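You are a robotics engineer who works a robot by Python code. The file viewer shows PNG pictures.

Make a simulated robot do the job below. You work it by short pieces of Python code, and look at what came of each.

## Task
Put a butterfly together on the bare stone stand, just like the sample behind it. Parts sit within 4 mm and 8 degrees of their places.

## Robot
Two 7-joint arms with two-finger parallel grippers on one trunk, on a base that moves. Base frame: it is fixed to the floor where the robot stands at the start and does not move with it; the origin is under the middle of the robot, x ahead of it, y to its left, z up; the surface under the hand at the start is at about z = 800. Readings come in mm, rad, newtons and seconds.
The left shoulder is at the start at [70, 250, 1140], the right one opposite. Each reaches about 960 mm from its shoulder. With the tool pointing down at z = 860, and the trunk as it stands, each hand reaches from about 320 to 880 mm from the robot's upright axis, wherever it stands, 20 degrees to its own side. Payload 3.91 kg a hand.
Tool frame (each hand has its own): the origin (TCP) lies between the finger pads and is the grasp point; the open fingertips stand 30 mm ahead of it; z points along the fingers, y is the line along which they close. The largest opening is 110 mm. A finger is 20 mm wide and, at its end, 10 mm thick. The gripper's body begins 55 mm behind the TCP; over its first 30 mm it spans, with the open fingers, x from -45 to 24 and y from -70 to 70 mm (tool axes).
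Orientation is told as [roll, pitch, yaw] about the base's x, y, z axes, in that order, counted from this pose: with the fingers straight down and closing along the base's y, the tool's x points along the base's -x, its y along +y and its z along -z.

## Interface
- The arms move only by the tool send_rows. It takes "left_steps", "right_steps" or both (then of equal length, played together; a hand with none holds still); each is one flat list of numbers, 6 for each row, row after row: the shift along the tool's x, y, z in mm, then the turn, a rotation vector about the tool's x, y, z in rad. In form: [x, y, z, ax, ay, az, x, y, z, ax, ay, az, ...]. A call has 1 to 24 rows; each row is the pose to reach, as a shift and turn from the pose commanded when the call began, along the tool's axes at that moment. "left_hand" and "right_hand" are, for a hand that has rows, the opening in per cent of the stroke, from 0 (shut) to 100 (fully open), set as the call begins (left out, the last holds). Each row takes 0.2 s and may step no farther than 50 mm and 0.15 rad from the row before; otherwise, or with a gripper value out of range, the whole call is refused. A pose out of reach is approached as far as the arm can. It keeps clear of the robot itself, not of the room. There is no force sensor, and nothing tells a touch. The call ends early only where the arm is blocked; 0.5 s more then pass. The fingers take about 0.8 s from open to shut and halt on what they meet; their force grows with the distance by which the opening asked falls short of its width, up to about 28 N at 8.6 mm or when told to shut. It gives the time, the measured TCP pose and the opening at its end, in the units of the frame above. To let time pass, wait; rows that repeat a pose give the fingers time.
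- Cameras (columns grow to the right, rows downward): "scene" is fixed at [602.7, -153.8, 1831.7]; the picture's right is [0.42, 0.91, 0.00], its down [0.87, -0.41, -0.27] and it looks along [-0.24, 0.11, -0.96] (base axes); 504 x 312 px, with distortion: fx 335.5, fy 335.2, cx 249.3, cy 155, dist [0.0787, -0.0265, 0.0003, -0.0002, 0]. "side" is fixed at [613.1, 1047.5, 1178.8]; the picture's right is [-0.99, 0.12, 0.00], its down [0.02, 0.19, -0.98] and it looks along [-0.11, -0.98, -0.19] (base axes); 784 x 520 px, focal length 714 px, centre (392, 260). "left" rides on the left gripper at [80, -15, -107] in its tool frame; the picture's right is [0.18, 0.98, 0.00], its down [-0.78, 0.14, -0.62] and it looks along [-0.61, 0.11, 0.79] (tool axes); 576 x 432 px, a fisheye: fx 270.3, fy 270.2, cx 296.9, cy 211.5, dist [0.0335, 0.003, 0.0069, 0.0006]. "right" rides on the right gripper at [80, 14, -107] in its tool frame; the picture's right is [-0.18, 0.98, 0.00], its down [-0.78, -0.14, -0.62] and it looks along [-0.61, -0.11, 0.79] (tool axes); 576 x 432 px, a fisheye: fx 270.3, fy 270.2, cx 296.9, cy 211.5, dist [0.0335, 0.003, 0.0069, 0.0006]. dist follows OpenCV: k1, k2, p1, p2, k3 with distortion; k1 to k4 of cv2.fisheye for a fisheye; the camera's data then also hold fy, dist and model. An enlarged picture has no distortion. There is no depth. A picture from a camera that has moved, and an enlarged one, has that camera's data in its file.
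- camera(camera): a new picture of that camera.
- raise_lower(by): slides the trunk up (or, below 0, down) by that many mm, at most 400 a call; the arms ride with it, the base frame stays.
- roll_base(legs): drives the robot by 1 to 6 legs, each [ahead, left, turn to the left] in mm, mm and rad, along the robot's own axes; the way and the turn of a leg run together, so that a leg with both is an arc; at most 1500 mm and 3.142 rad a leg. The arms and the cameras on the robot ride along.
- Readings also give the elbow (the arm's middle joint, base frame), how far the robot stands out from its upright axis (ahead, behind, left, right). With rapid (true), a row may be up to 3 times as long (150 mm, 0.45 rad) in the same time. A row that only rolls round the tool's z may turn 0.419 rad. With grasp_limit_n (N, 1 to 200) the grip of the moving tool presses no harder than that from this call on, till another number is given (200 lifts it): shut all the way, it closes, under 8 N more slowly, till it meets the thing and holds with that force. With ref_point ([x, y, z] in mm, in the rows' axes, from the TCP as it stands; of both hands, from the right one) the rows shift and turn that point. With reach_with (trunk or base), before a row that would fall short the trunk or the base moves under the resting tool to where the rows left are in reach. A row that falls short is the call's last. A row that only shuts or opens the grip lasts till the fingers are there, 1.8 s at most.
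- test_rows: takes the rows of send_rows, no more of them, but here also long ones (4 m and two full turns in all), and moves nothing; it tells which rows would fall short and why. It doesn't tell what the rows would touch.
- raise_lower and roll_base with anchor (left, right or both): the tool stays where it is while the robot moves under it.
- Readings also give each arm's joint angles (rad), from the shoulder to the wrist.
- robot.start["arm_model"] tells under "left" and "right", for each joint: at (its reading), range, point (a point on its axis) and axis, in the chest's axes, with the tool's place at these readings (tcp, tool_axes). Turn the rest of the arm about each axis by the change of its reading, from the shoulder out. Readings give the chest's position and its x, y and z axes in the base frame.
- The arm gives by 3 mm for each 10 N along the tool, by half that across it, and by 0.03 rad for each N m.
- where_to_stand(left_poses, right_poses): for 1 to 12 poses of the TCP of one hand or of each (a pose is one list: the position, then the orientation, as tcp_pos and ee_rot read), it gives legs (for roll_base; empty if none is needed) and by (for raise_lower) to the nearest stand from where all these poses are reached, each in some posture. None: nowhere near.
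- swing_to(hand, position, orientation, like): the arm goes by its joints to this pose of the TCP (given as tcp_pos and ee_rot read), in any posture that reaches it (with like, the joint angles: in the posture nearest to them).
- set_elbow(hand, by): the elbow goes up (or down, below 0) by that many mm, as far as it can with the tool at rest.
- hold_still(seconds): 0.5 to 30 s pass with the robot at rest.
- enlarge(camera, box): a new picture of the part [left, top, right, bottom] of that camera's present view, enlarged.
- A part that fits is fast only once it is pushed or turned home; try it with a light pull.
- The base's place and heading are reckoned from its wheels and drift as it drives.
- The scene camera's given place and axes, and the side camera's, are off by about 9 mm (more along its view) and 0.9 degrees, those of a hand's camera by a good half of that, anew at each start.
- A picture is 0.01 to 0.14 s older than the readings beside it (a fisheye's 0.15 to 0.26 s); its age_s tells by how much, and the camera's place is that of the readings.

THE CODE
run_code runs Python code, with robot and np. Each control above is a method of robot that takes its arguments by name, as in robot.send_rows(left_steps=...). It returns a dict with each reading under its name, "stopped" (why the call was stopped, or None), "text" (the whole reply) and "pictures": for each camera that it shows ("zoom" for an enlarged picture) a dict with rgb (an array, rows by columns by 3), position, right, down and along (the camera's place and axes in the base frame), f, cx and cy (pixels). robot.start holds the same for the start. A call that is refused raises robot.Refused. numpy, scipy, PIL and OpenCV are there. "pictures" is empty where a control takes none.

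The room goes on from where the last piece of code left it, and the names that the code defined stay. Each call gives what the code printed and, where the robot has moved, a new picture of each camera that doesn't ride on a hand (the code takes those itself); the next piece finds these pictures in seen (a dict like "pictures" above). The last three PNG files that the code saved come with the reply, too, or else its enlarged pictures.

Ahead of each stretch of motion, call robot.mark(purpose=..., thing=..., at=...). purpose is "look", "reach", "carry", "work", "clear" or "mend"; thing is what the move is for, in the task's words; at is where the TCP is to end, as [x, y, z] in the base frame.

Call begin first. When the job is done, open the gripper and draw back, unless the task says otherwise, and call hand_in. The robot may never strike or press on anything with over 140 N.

Request:
begin()

```text
The code runs in /workdir/runs/start0.
clock: 0.0
left_tcp_pos: [409.4, 108.6, 1056.7]
left_ee_rot: [0.001, 0.003, 0.0]
left_gripper_width: 109.7
left_joint angles: [1.398, 0.545, -1.044, 2.217, 1.717, -2.007, 1.663]
left_elbow: [417.4, 444.0, 1088.5]
right_tcp_pos: [427.1, -260.6, 1098.9]
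right_ee_rot: [0.0, 0.002, -0.001]
right_gripper_width: 110.0
right_joint angles: [1.471, 0.977, -0.977, 2.204, -1.3, 2.011, -1.871]
right_elbow: [308.9, -573.8, 1127.9]
trunk travel left (down, up): [-575.0, 365.0]
robot x, y, heading: [0.0, -1.2, 0.0]
stands out: [492.0, 290.0, 523.0, 653.0]
chest position: [3.2, -1.0, 1139.3]
chest axes: [[1.0, 0.0, -0.0035], [0.0, 1.0, 0.0006], [0.0035, -0.0006, 1.0]]
at 0 s; pictures: scene, side
```

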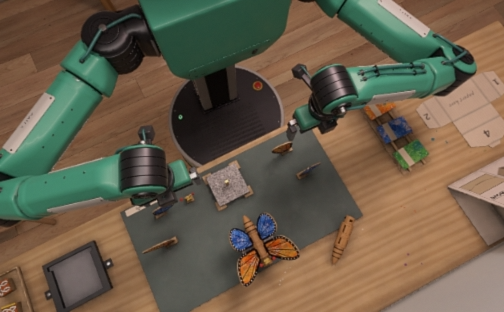

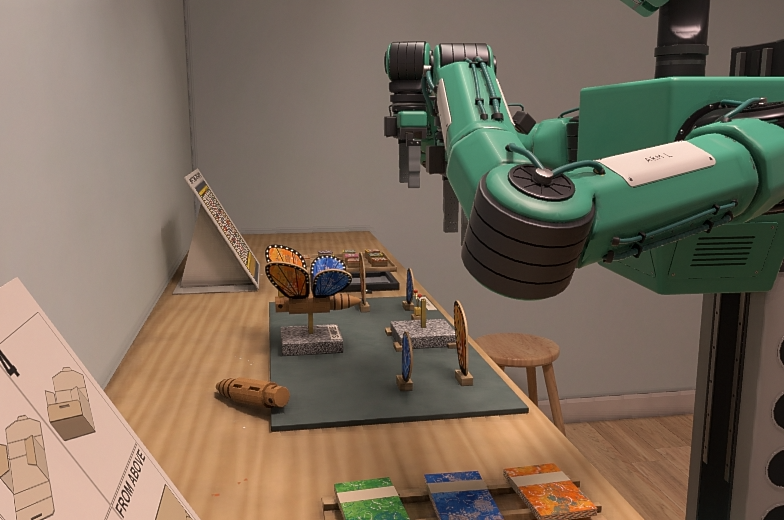

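```python
import numpy as np
from PIL import Image
print(robot.start.keys())
print(robot.start['arm_model'])
for k,v in robot.start['pictures'].items():
    print(k,{a:b for a,b in v.items() if a!='rgb'})
z1=robot.enlarge(camera='scene',box=[120,130,370,312])
z2=robot.enlarge(camera='side',box=[200,220,500,440])
print(z1['text'])
print({a:b for a,b in z1['pictures']['zoom'].items() if a!='rgb'}, z1['pictures']['zoom']['rgb'].shape)
```

```text
dict_keys(['stopped', 'text', 'clock', 'left_tcp_pos', 'left_ee_rot', 'left_gripper_width', 'left_joint angles', 'left_elbow', 'right_tcp_pos', 'right_ee_rot', 'right_gripper_width', 'right_joint angles', 'right_elbow', 'trunk travel left (down, up)', 'robot x, y, heading', 'stands out', 'chest position', 'chest axes', 'pictures', 'arm_model'])
{'left': {'at': [1.39783, 0.54507, -1.04301, 2.21674, 1.71723, -2.008, 1.664], 'range': [[-1.15192, 2.96706], [-0.40143, 2.56563], [-2.56563, 2.56563], [0.03491, 2.51327], [-2.86234, 2.86234], [-2.00713, 2.00713], [-3.00197, 3.00197]], 'point': [[66.0, 175.1, 0.5], [66.0, 250.7, 0.4], [167.1, 312.9, -16.9], [413.6, 443.3, -49.0], [423.1, 336.0, 3.9], [401.3, 109.1, 110.5], [401.6, 109.0, 55.5]], 'axis': [[0.0, -1.0, 0.0006], [0.1686, 0.0006, 0.9857], [-0.8428, -0.5184, 0.1445], [0.1118, -0.4312, -0.8953], [0.0869, 0.9018, -0.4234], [-0.9956, 0.0931, -0.0061], [-0.0061, 0.0006, 1.0]], 'slides': [False, False, False, False, False, False, False], 'tcp': [402.4, 109.0, -79.5], 'tool_axes': [[-1.0, 0.0, -0.0061], [0.0, 1.0, -0.0006], [0.0061, -0.0006, -1.0]]}, 'right': {'at': [1.47184, 0.97738, -0.97826, 2.20505, -1.29975, 2.00992, -1.87029], 'range': [[-1.15192, 2.96706], [-0.40143, 2.56563], [-2.56563, 2.56563], [0.03491, 2.51327], [-2.86234, 2.86234], [-2.00713, 2.00713], [-3.00197, 3.00197]],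 'point': [[66.0, -173.7, 0.7], [66.0, -249.3, 0.7], [132.8, -348.8, -5.6], [303.4, -571.6, -10.6], [352.4, -477.0, 44.8], [418.9, -259.3, 152.0], [419.3, -259.4, 97.0]], 'axis': [[0.0, -1.0, 0.0006], [-0.0953, -0.0006, -0.9954], [0.5567, -0.829, -0.0528], [-0.3819, -0.3118, 0.87], [0.2643, 0.8652, 0.4261], [-0.9555, 0.2949, -0.006], [0.0061, -0.0007, -1.0]], 'slides': [False, False, False, False, False, False, False], 'tcp': [420.1, -259.5, -38.0], 'tool_axes': [[-1.0, -0.0001, -0.0061], [-0.0001, 1.0, -0.0007], [0.0061, -0.0007, -1.0]]}}
scene {'position': array([ 602.7, -153.8, 1831.7]), 'right': array([0.425 , 0.9052, 0.    ]), 'down': array([ 0.8724, -0.4096, -0.2668]), 'along': array([-0.2415,  0.1134, -0.9638]), 'f': 335.5, 'cx': 249.3, 'cy': 155.0, 'fy': 335.2, 'dist': array([ 0.0787, -0.0265,  0.0003, -0.0002,  0.    ]), 'model': 'radial', 'age_s': 0.067}
right {'position': array([ 348.2, -246.1, 1204.5]), 'right': array([0.1794, 0.9838, 0.    ]), 'down': array([ 0.775 , -0.1413,  0.616 ]), 'along': array([ 0.606 , -0.1106, -0.7878]), 'f': 270.3, 'cx': 296.9, 'cy': 211.5, 'fy': 270.2, 'dist': array([0.0335, 0.003 , 0.0069, 0.0006]), 'model': 'fisheye', 'age_s': 0.209}
left {'position': array([ 328.2,   94.1, 1162.5]), 'right': array([-0.1768,  0.9843,  0.0015]), 'down': array([0.7757, 0.1384, 0.6157]), 'along': array([ 0.6058,  0.11  , -0.7879]), 'f': 270.3, 'cx': 296.9, 'cy': 211.5, 'fy': 270.2, 'dist': array([0.0335, 0.003 , 0.0069, 0.0006]), 'model': 'fisheye', 'age_s': 0.201}
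side {'position': array([ 613.1, 1047.5, 1178.8]), 'right': array([-0.9933,  0.1154,  0.    ]), 'down': array([ 0.0216,  0.1862, -0.9823]), 'along': array([-0.1134, -0.9757, -0.1874]), 'f': 714.3, 'cx': 392.0, 'cy': 260.0, 'age_s': 0.046}
1.74 times; it has an f, cx and cy of its own
{'position': array([ 602.7, -153.8, 1831.7]), 'right': array([0.425 , 0.9052, 0.    ]), 'down': array([ 0.8724, -0.4096, -0.2668]), 'along': array([-0.2415,  0.1134, -0.9638]), 'f': 583.7, 'cx': 259.2, 'cy': 43.4, 'age_s': 0.067} (313, 504, 3)
at 0 s; pictures: 002_zoom.png, 003_zoom.png
```

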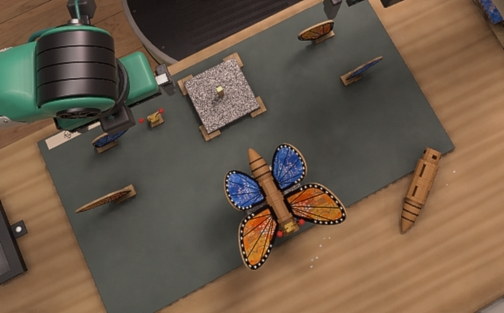

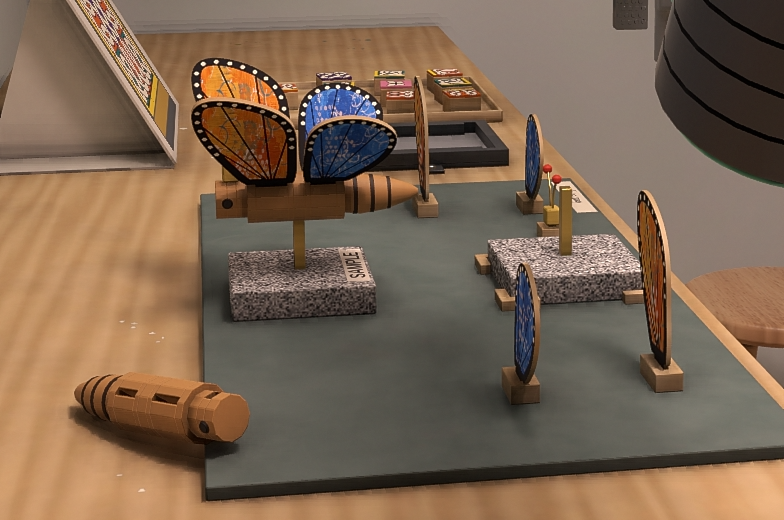

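```python
import cv2, os
def save(p,name,scale=1):
    im=Image.fromarray(p['rgb'])
    if scale!=1: im=im.resize((int(im.width*scale),int(im.height*scale)),Image.LANCZOS)
    im.save(name)
L0=robot.camera(camera='left')['pictures']['left']
R0=robot.camera(camera='right')['pictures']['right']
save(L0,'L0.png',2);save(R0,'R0.png',2)
zs=robot.enlarge(camera='side',box=[250,235,380,365])['pictures']['zoom']
save(zs,'zs.png',1.5)
```

```text
at 0 s; pictures: L0.png, R0.png, zs.png
```

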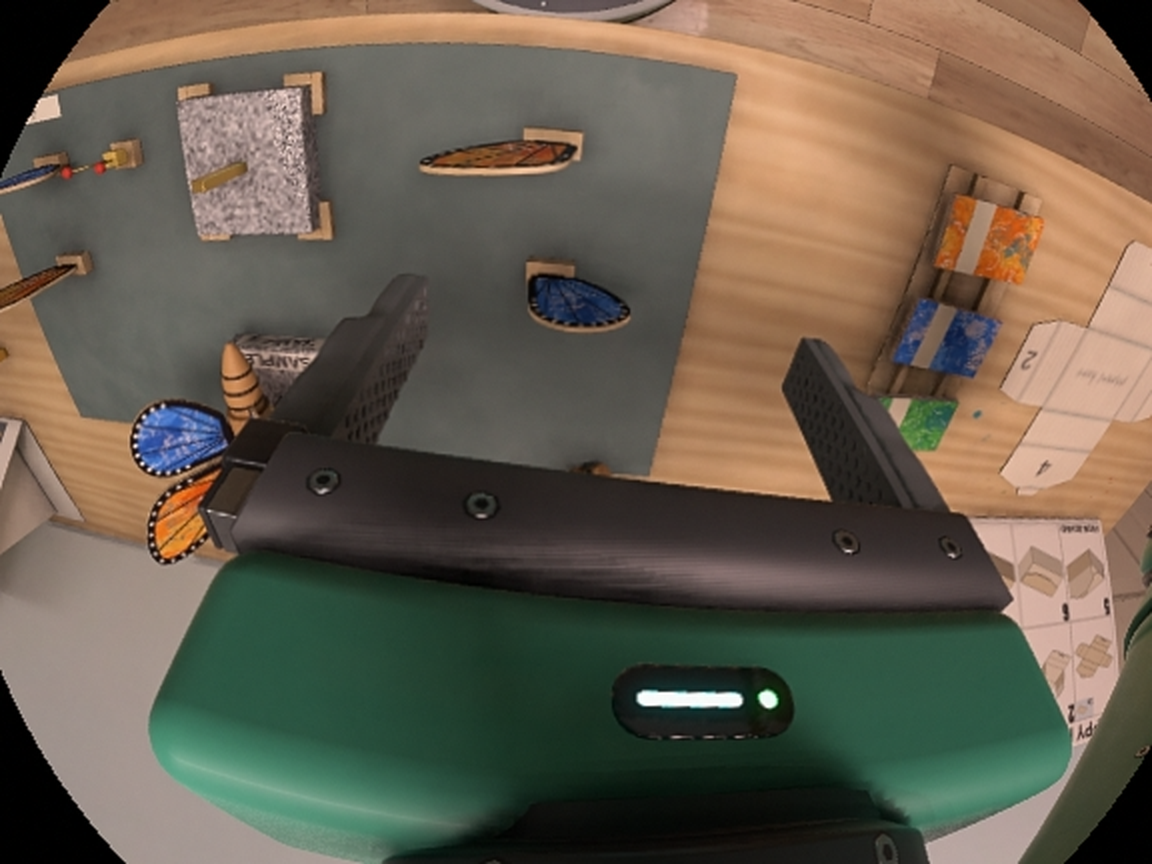

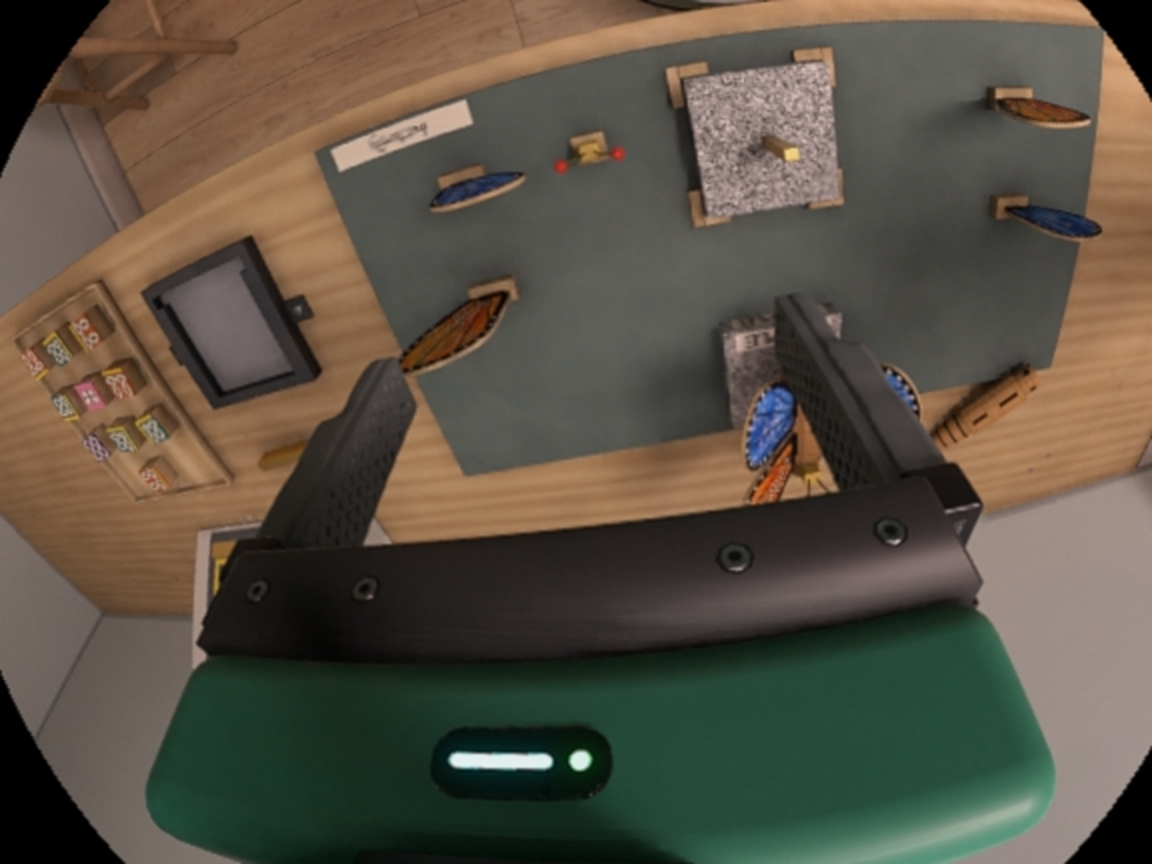

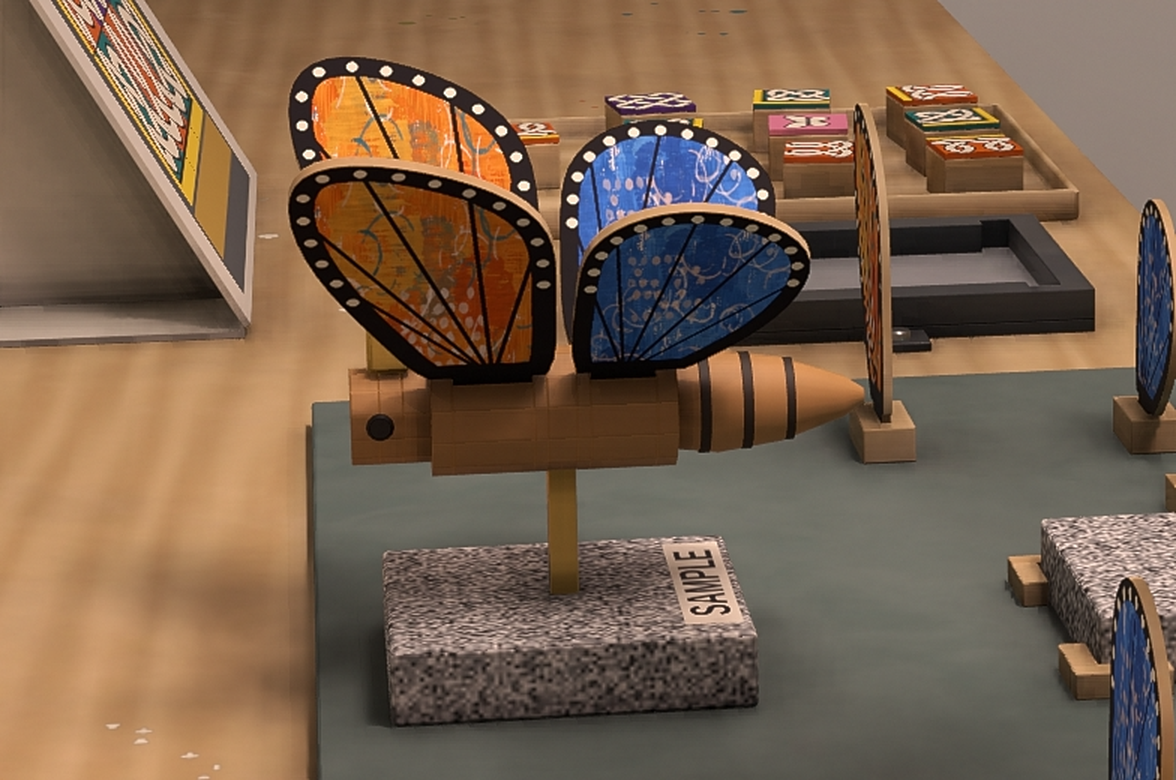

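```python
Z={}
def zoom(cam,box,name=None,scale=1.5):
    p=robot.enlarge(camera=cam,box=[int(b) for b in box])['pictures']['zoom']
    if name:
        Z[name]=p; save(p,name+'.png',scale)
    return p
zoom('scene',[215,205,315,290],'sc_sample',2)
zoom('scene',[305,205,385,275],'sc_body',2)
zoom('scene',[175,150,275,220],'sc_stand',2)
for k,v in Z.items(): print(k,v['rgb'].shape,v['f'],v['cx'],v['cy'])
```

```text
sc_sample (313, 504, 3) 1254.3 193.5 -186.4
sc_body (313, 504, 3) 1511.2 -173.9 -222.4
sc_stand (313, 504, 3) 1500.8 360.0 22.4
at 0 s; pictures: sc_sample.png, sc_body.png, sc_stand.png
```

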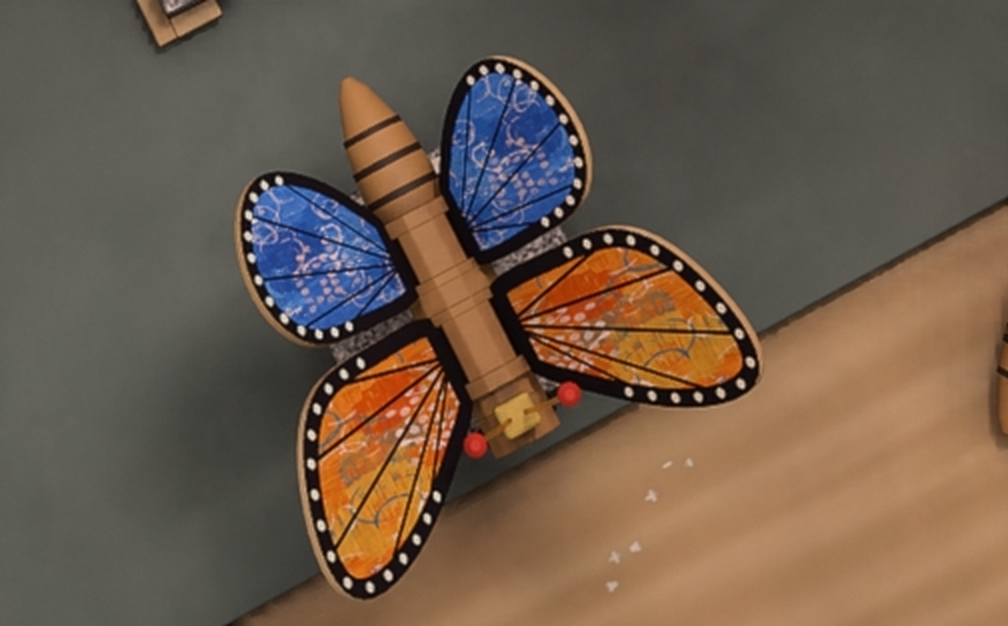

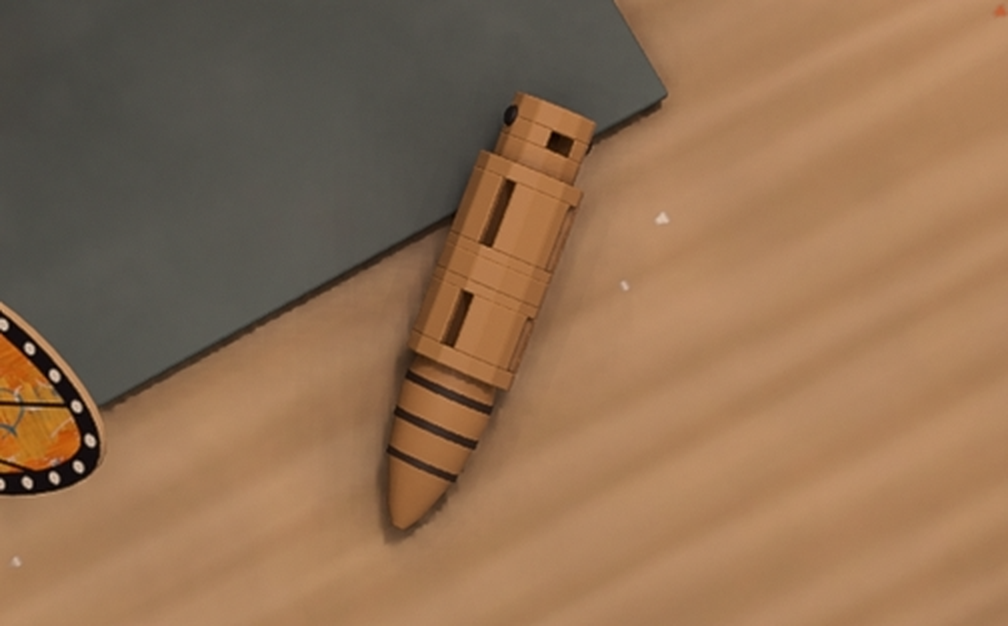

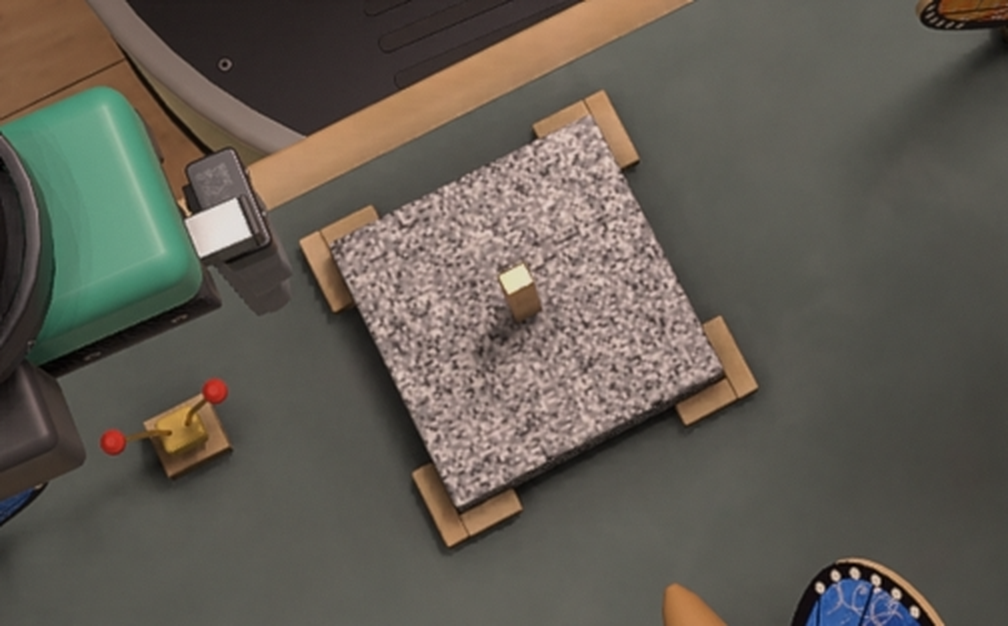

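```python
zoom('side',[200,360,310,430],'si_body',1.5)
zoom('side',[370,270,500,400],'si_stand',1.5)
zoom('side',[345,245,455,335],'si_far',1.5)
for k,v in Z.items(): print(k,v['rgb'].shape,v['f'],v['cx'],v['cy'])
```

```text
sc_sample (313, 504, 3) 1254.3 193.5 -186.4
sc_body (313, 504, 3) 1511.2 -173.9 -222.4
sc_stand (313, 504, 3) 1500.8 360.0 22.4
si_body (520, 784, 3) 5091.3 1368.4 -702.2
si_stand (520, 784, 3) 2857.4 220.0 -40.0
si_far (520, 784, 3) 4127.3 345.8 86.7
at 0 s; pictures: si_body.png, si_stand.png, si_far.png
```

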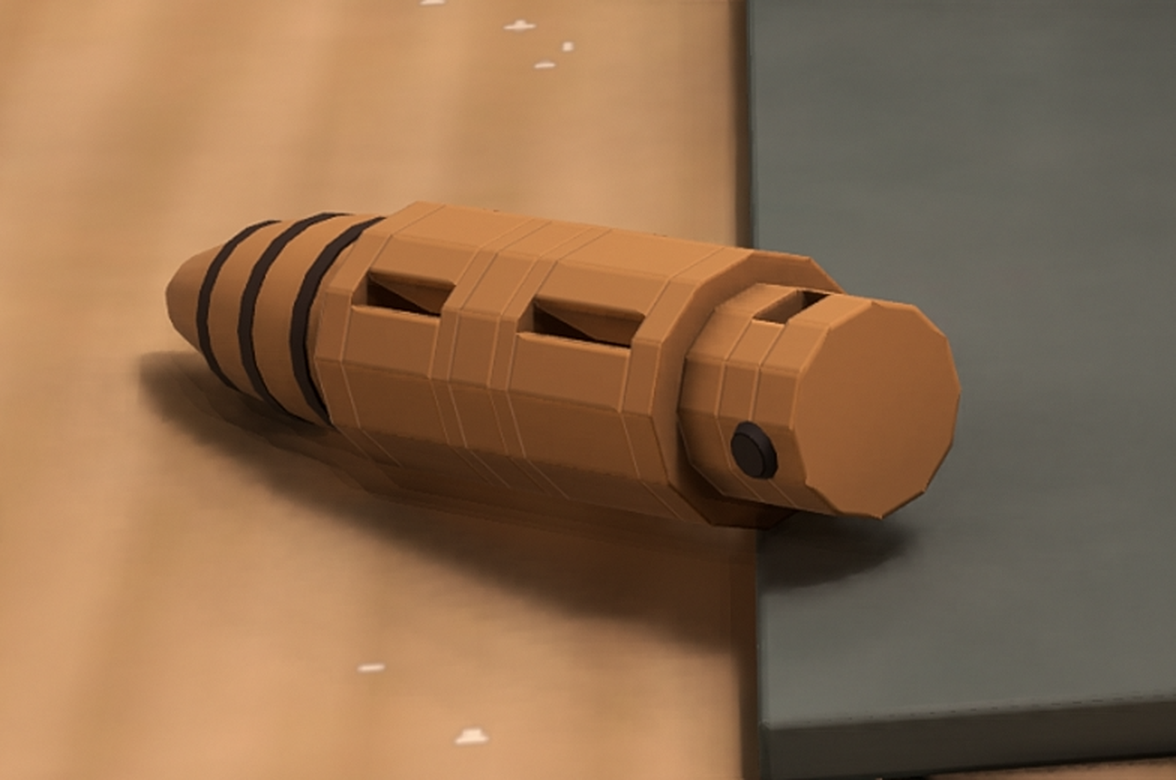

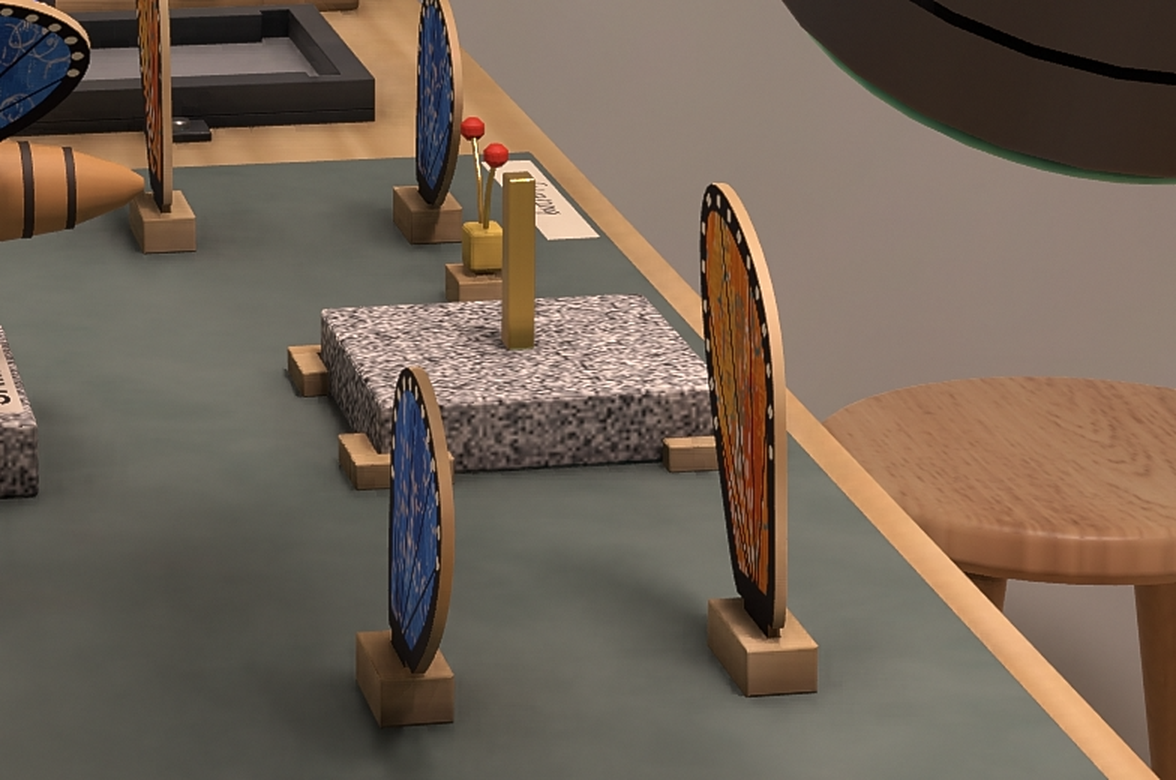

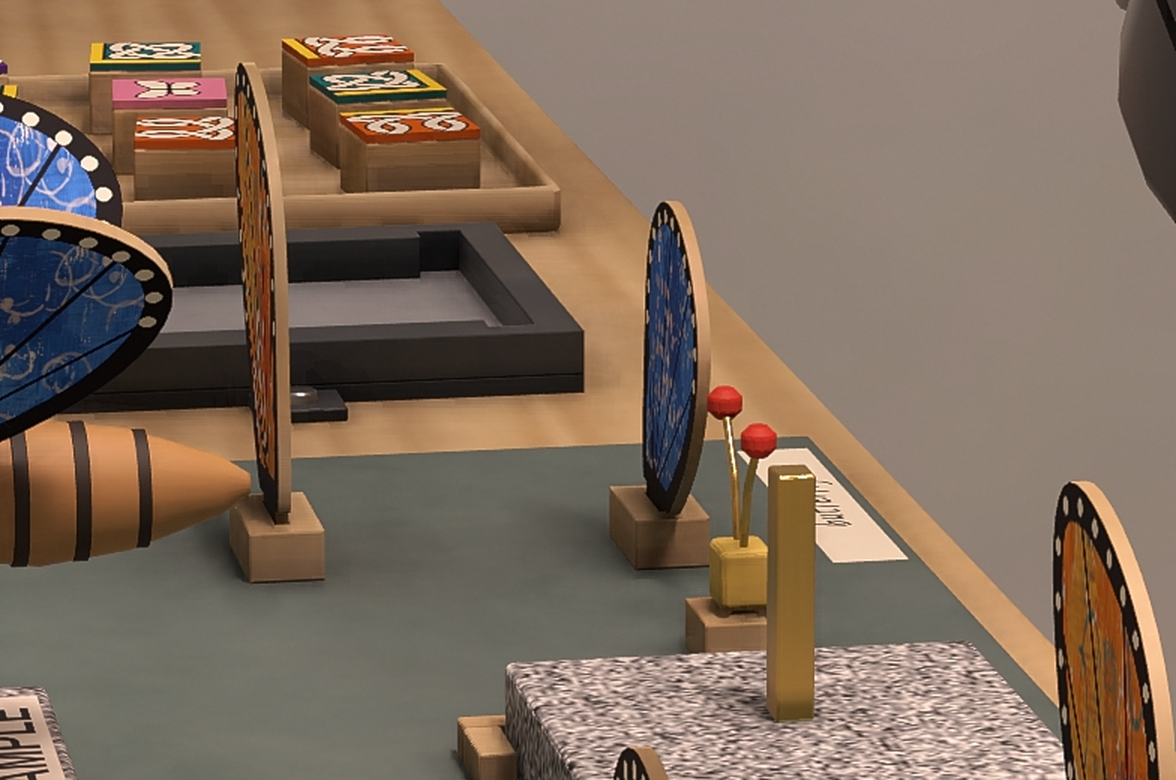

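```python
zoom('left',[195,40,335,180],'l_wings',2)
zoom('left',[0,20,180,150],'l_stand',2)
zoom('right',[185,50,335,200],'r_wings',2)
for k,v in Z.items(): print(k,v['rgb'].shape,v['f'],v['cx'],v['cy'],v['position'],v['along'])
```

```text
sc_sample (313, 504, 3) 1254.3 193.5 -186.4 [ 602.7 -153.8 1831.7] [-0.2415  0.1134 -0.9638]
sc_body (313, 504, 3) 1511.2 -173.9 -222.4 [ 602.7 -153.8 1831.7] [-0.2415  0.1134 -0.9638]
sc_stand (313, 504, 3) 1500.8 360.0 22.4 [ 602.7 -153.8 1831.7] [-0.2415  0.1134 -0.9638]
si_body (520, 784, 3) 5091.3 1368.4 -702.2 [ 613.1 1047.5 1178.8] [-0.1134 -0.9757 -0.1874]
si_stand (520, 784, 3) 2857.4 220.0 -40.0 [ 613.1 1047.5 1178.8] [-0.1134 -0.9757 -0.1874]
si_far (520, 784, 3) 4127.3 345.8 86.7 [ 613.1 1047.5 1178.8] [-0.1134 -0.9757 -0.1874]
l_wings (576, 576, 3) 895.9 417.8 680.9 [ 328.2   94.1 1162.5] [ 0.6058  0.11   -0.7879]
l_stand (576, 576, 3) 303.3 650.1 650.1 [ 328.2   94.1 1162.5] [ 0.6058  0.11   -0.7879]
r_wings (576, 576, 3) 861.0 431.6 612.5 [ 348.2 -246.1 1204.5] [ 0.606  -0.1106 -0.7878]
at 0 s; pictures: l_wings.png, l_stand.png, r_wings.png
```

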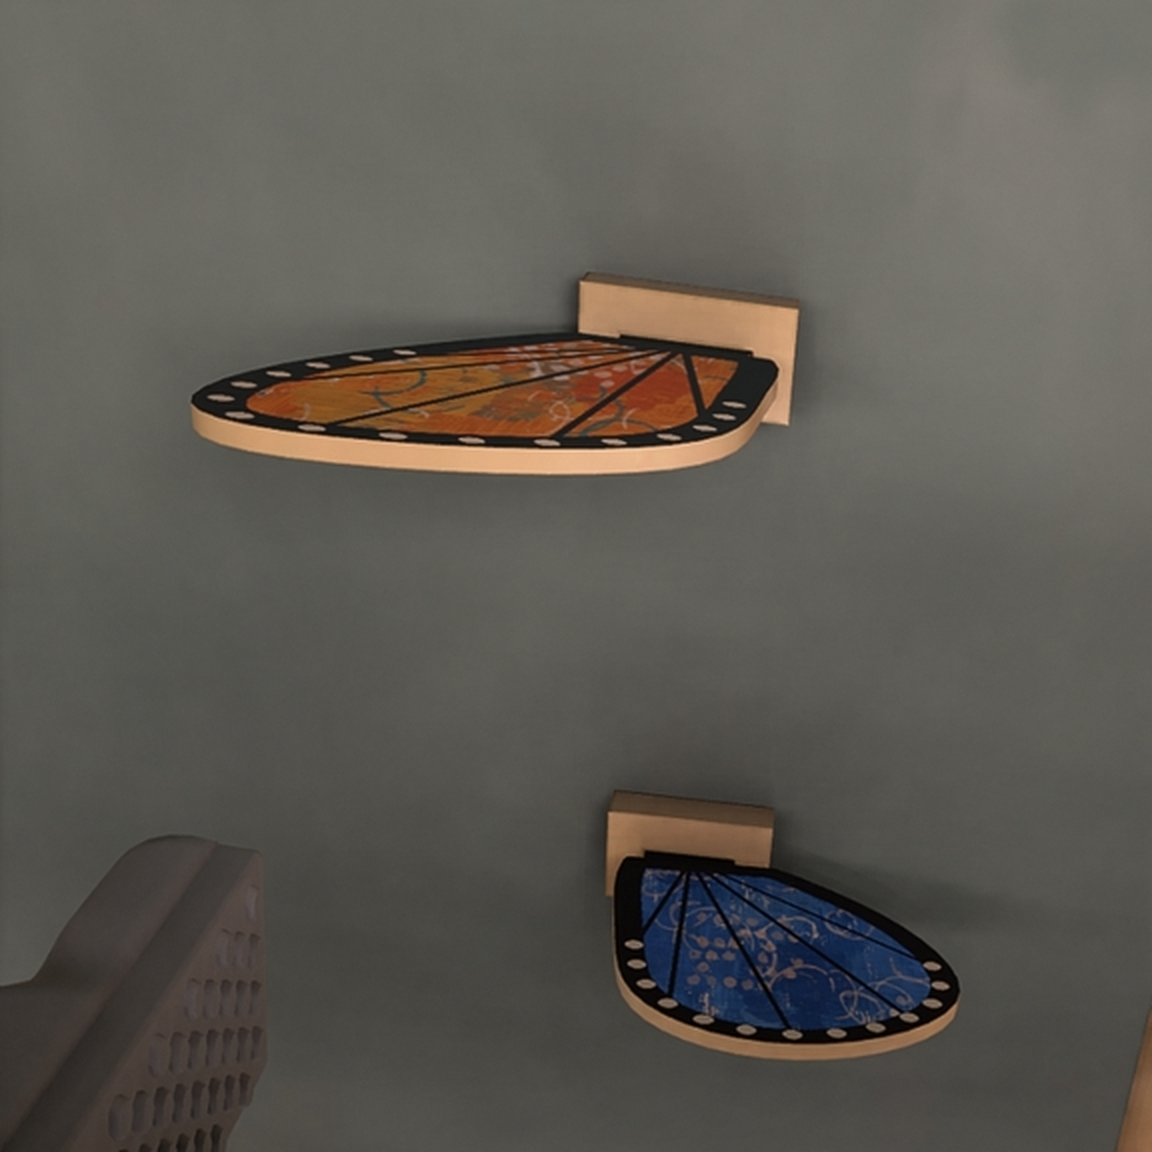

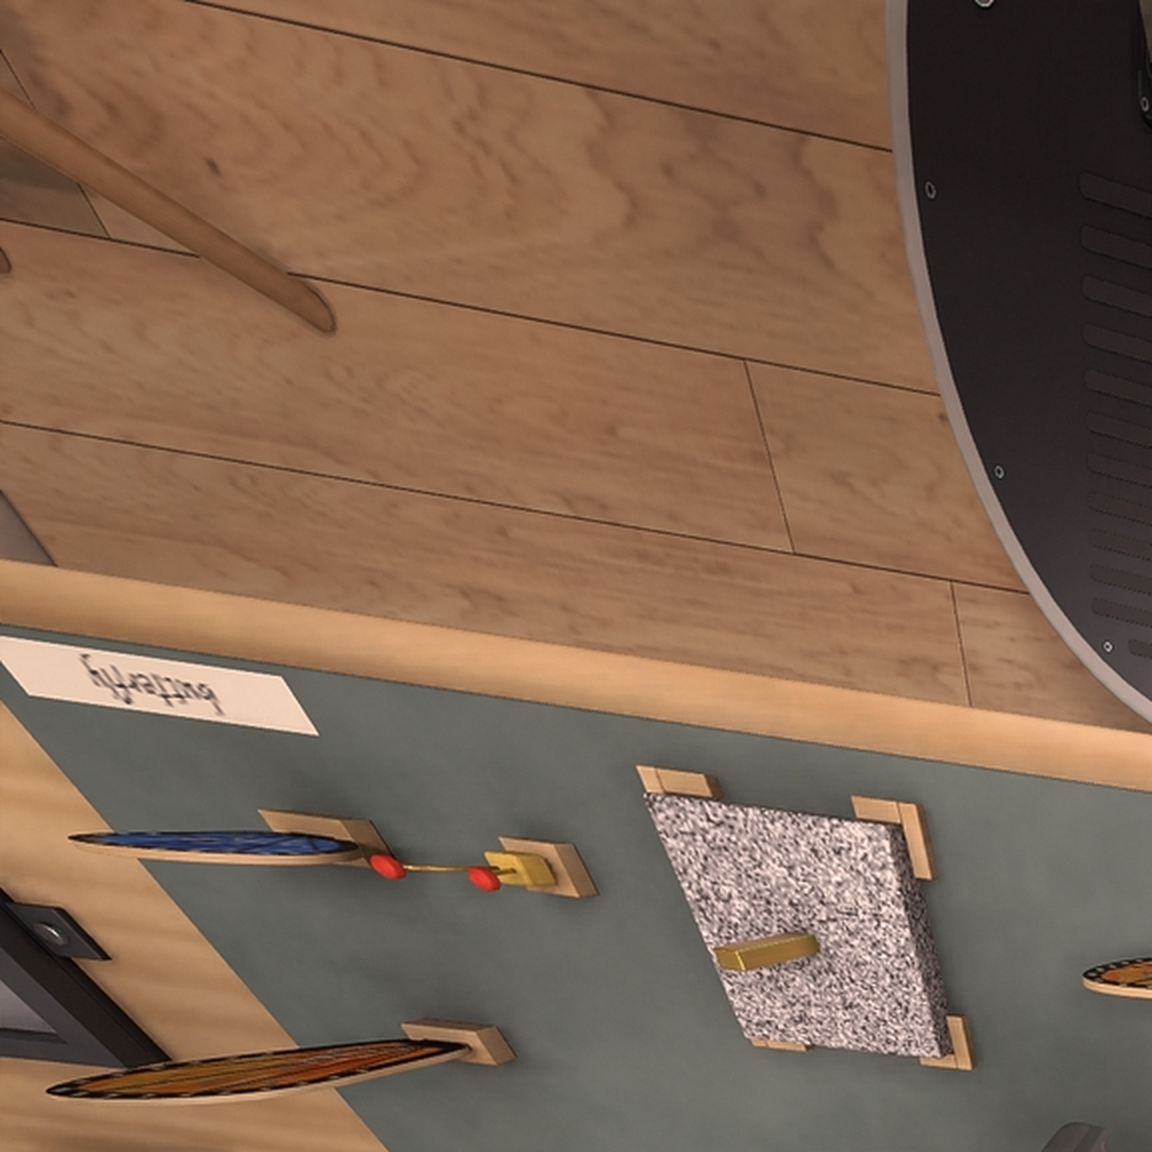

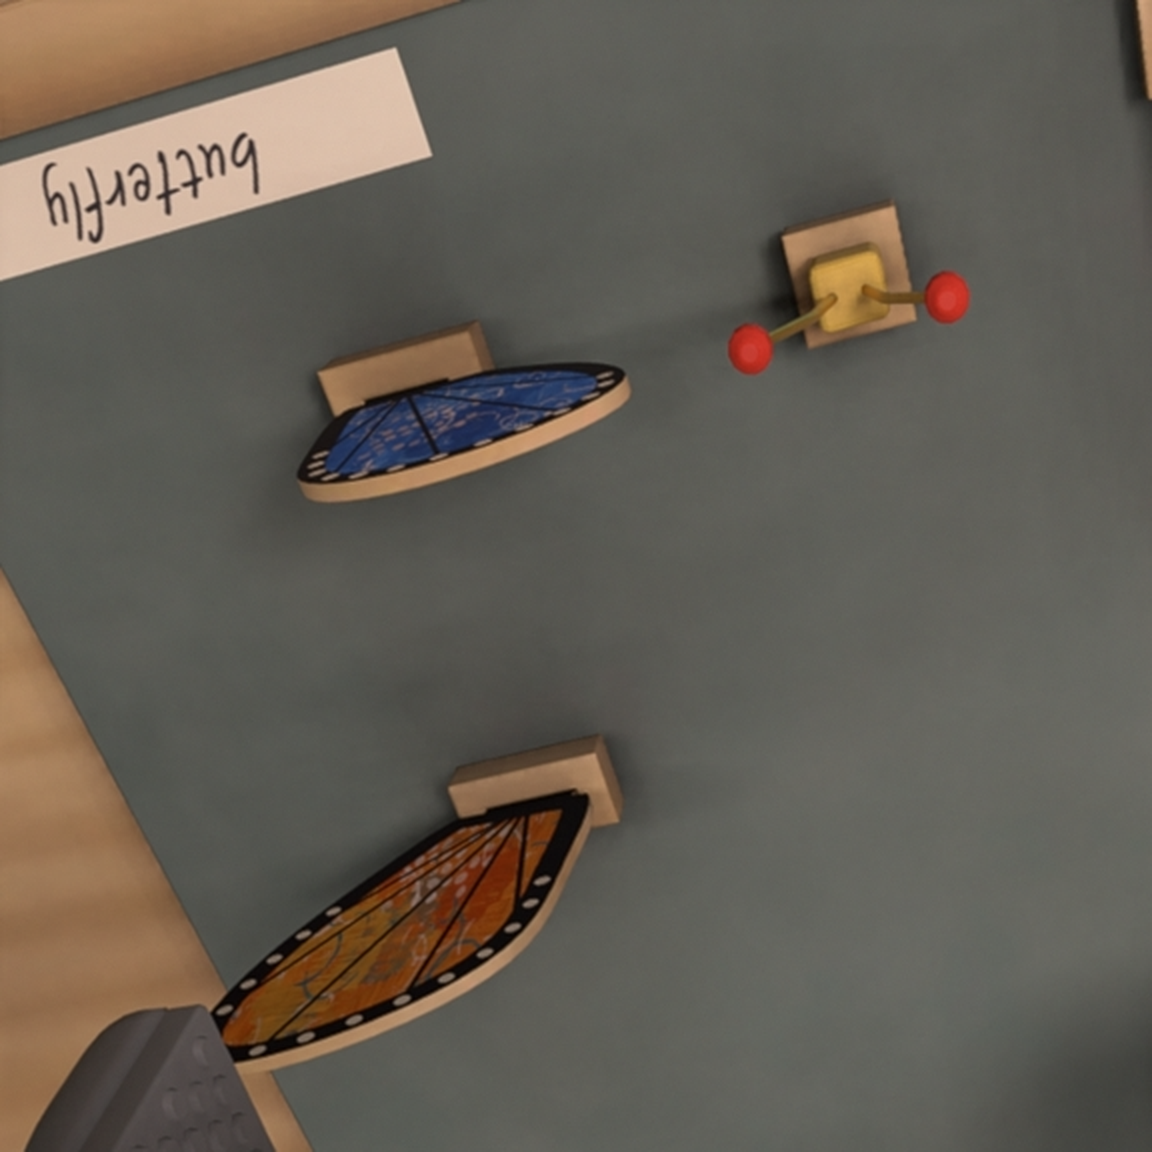

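```python
zoom('scene',[255,130,335,190],'sc_lw',2)
zoom('scene',[125,185,215,265],'sc_rw',2)
zoom('right',[320,10,440,125],'r_stand',2)
for k in ['sc_lw','sc_rw','r_stand']:
    v=Z[k];print(k,v['rgb'].shape,v['f'],v['cx'],v['cy'],v['position'],v['along'])
```

```text
sc_lw (313, 504, 3) 1748.6 14.8 130.2 [ 602.7 -153.8 1831.7] [-0.2415  0.1134 -0.9638]
sc_rw (313, 504, 3) 1321.2 561.1 -117.1 [ 602.7 -153.8 1831.7] [-0.2415  0.1134 -0.9638]
r_stand (576, 576, 3) 861.5 -55.9 860.9 [ 348.2 -246.1 1204.5] [ 0.606  -0.1106 -0.7878]
at 0 s; pictures: sc_lw.png, sc_rw.png, r_stand.png
```

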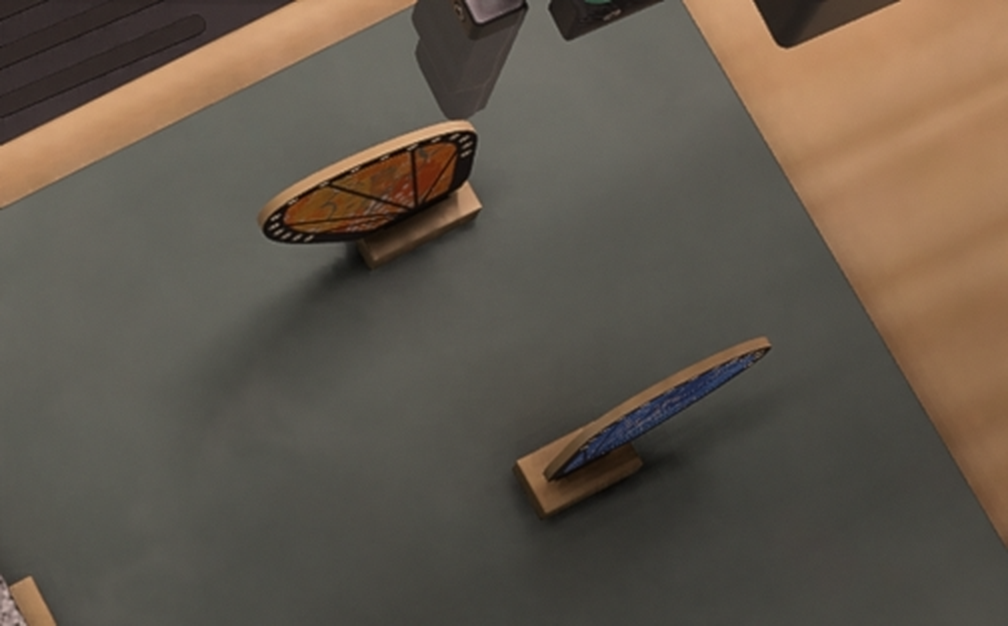

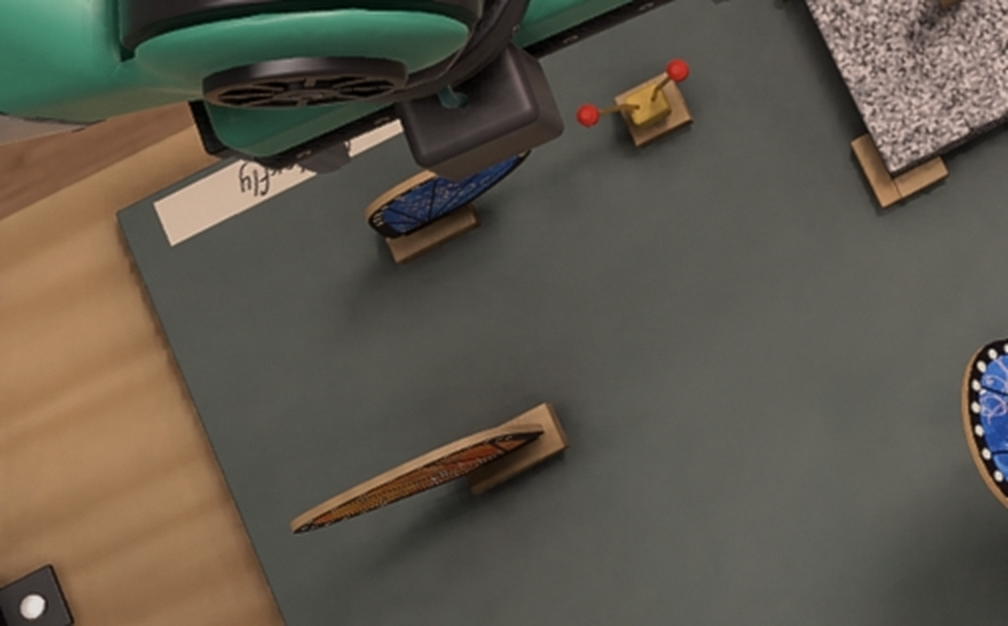

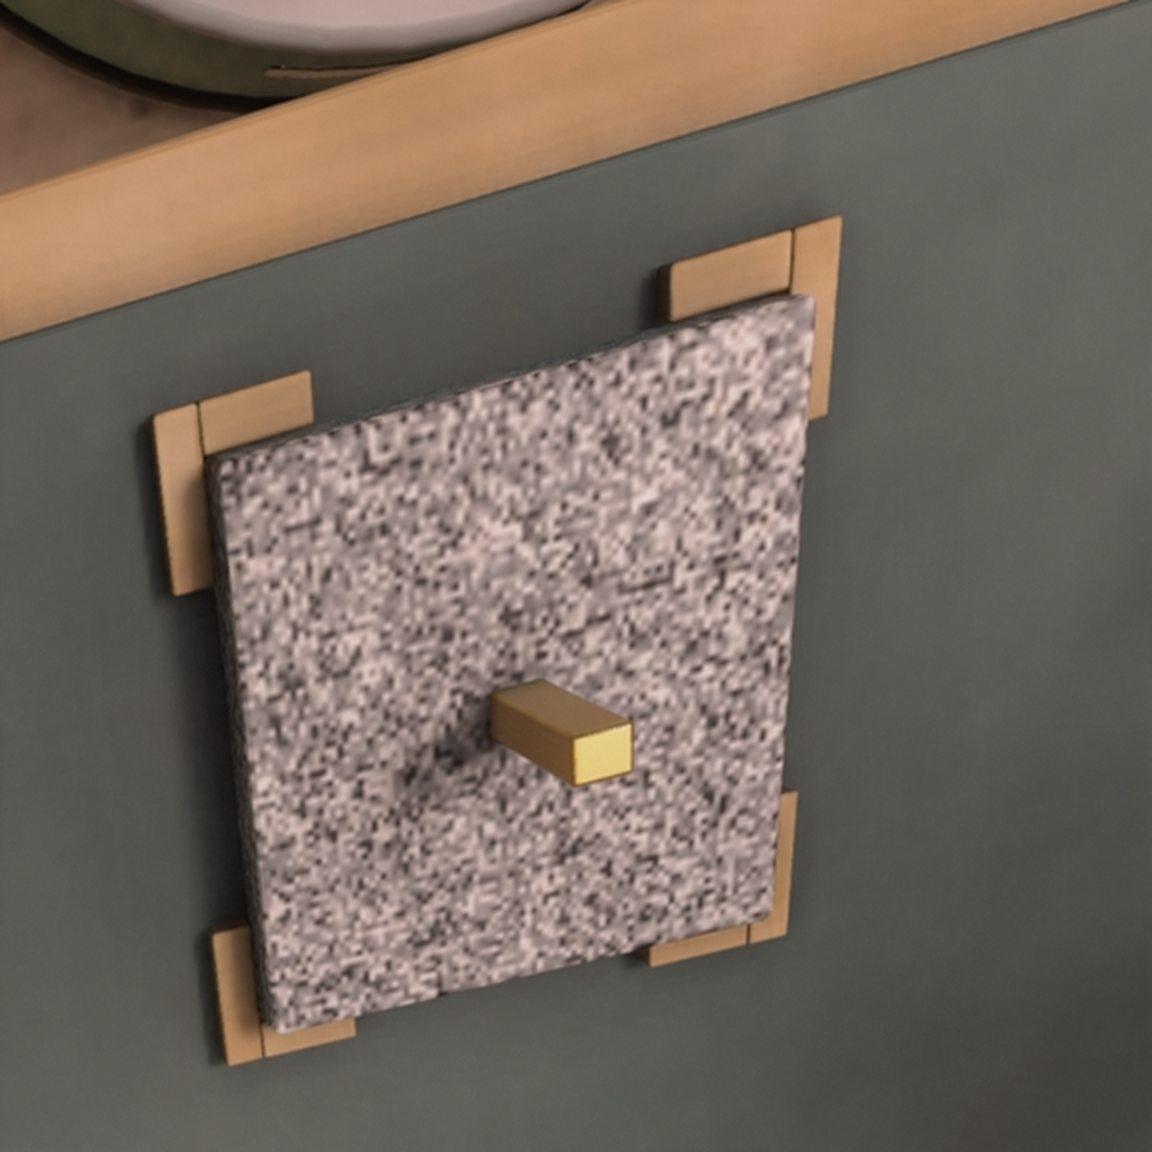

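```python
zoom('left',[75,25,185,135],'l_stand2',2)
zoom('right',[455,160,535,240],'r_body',2)
zoom('right',[480,30,560,130],'r_lw',2)
```

```text
at 0 s; pictures: l_stand2.png, r_body.png, r_lw.png
```

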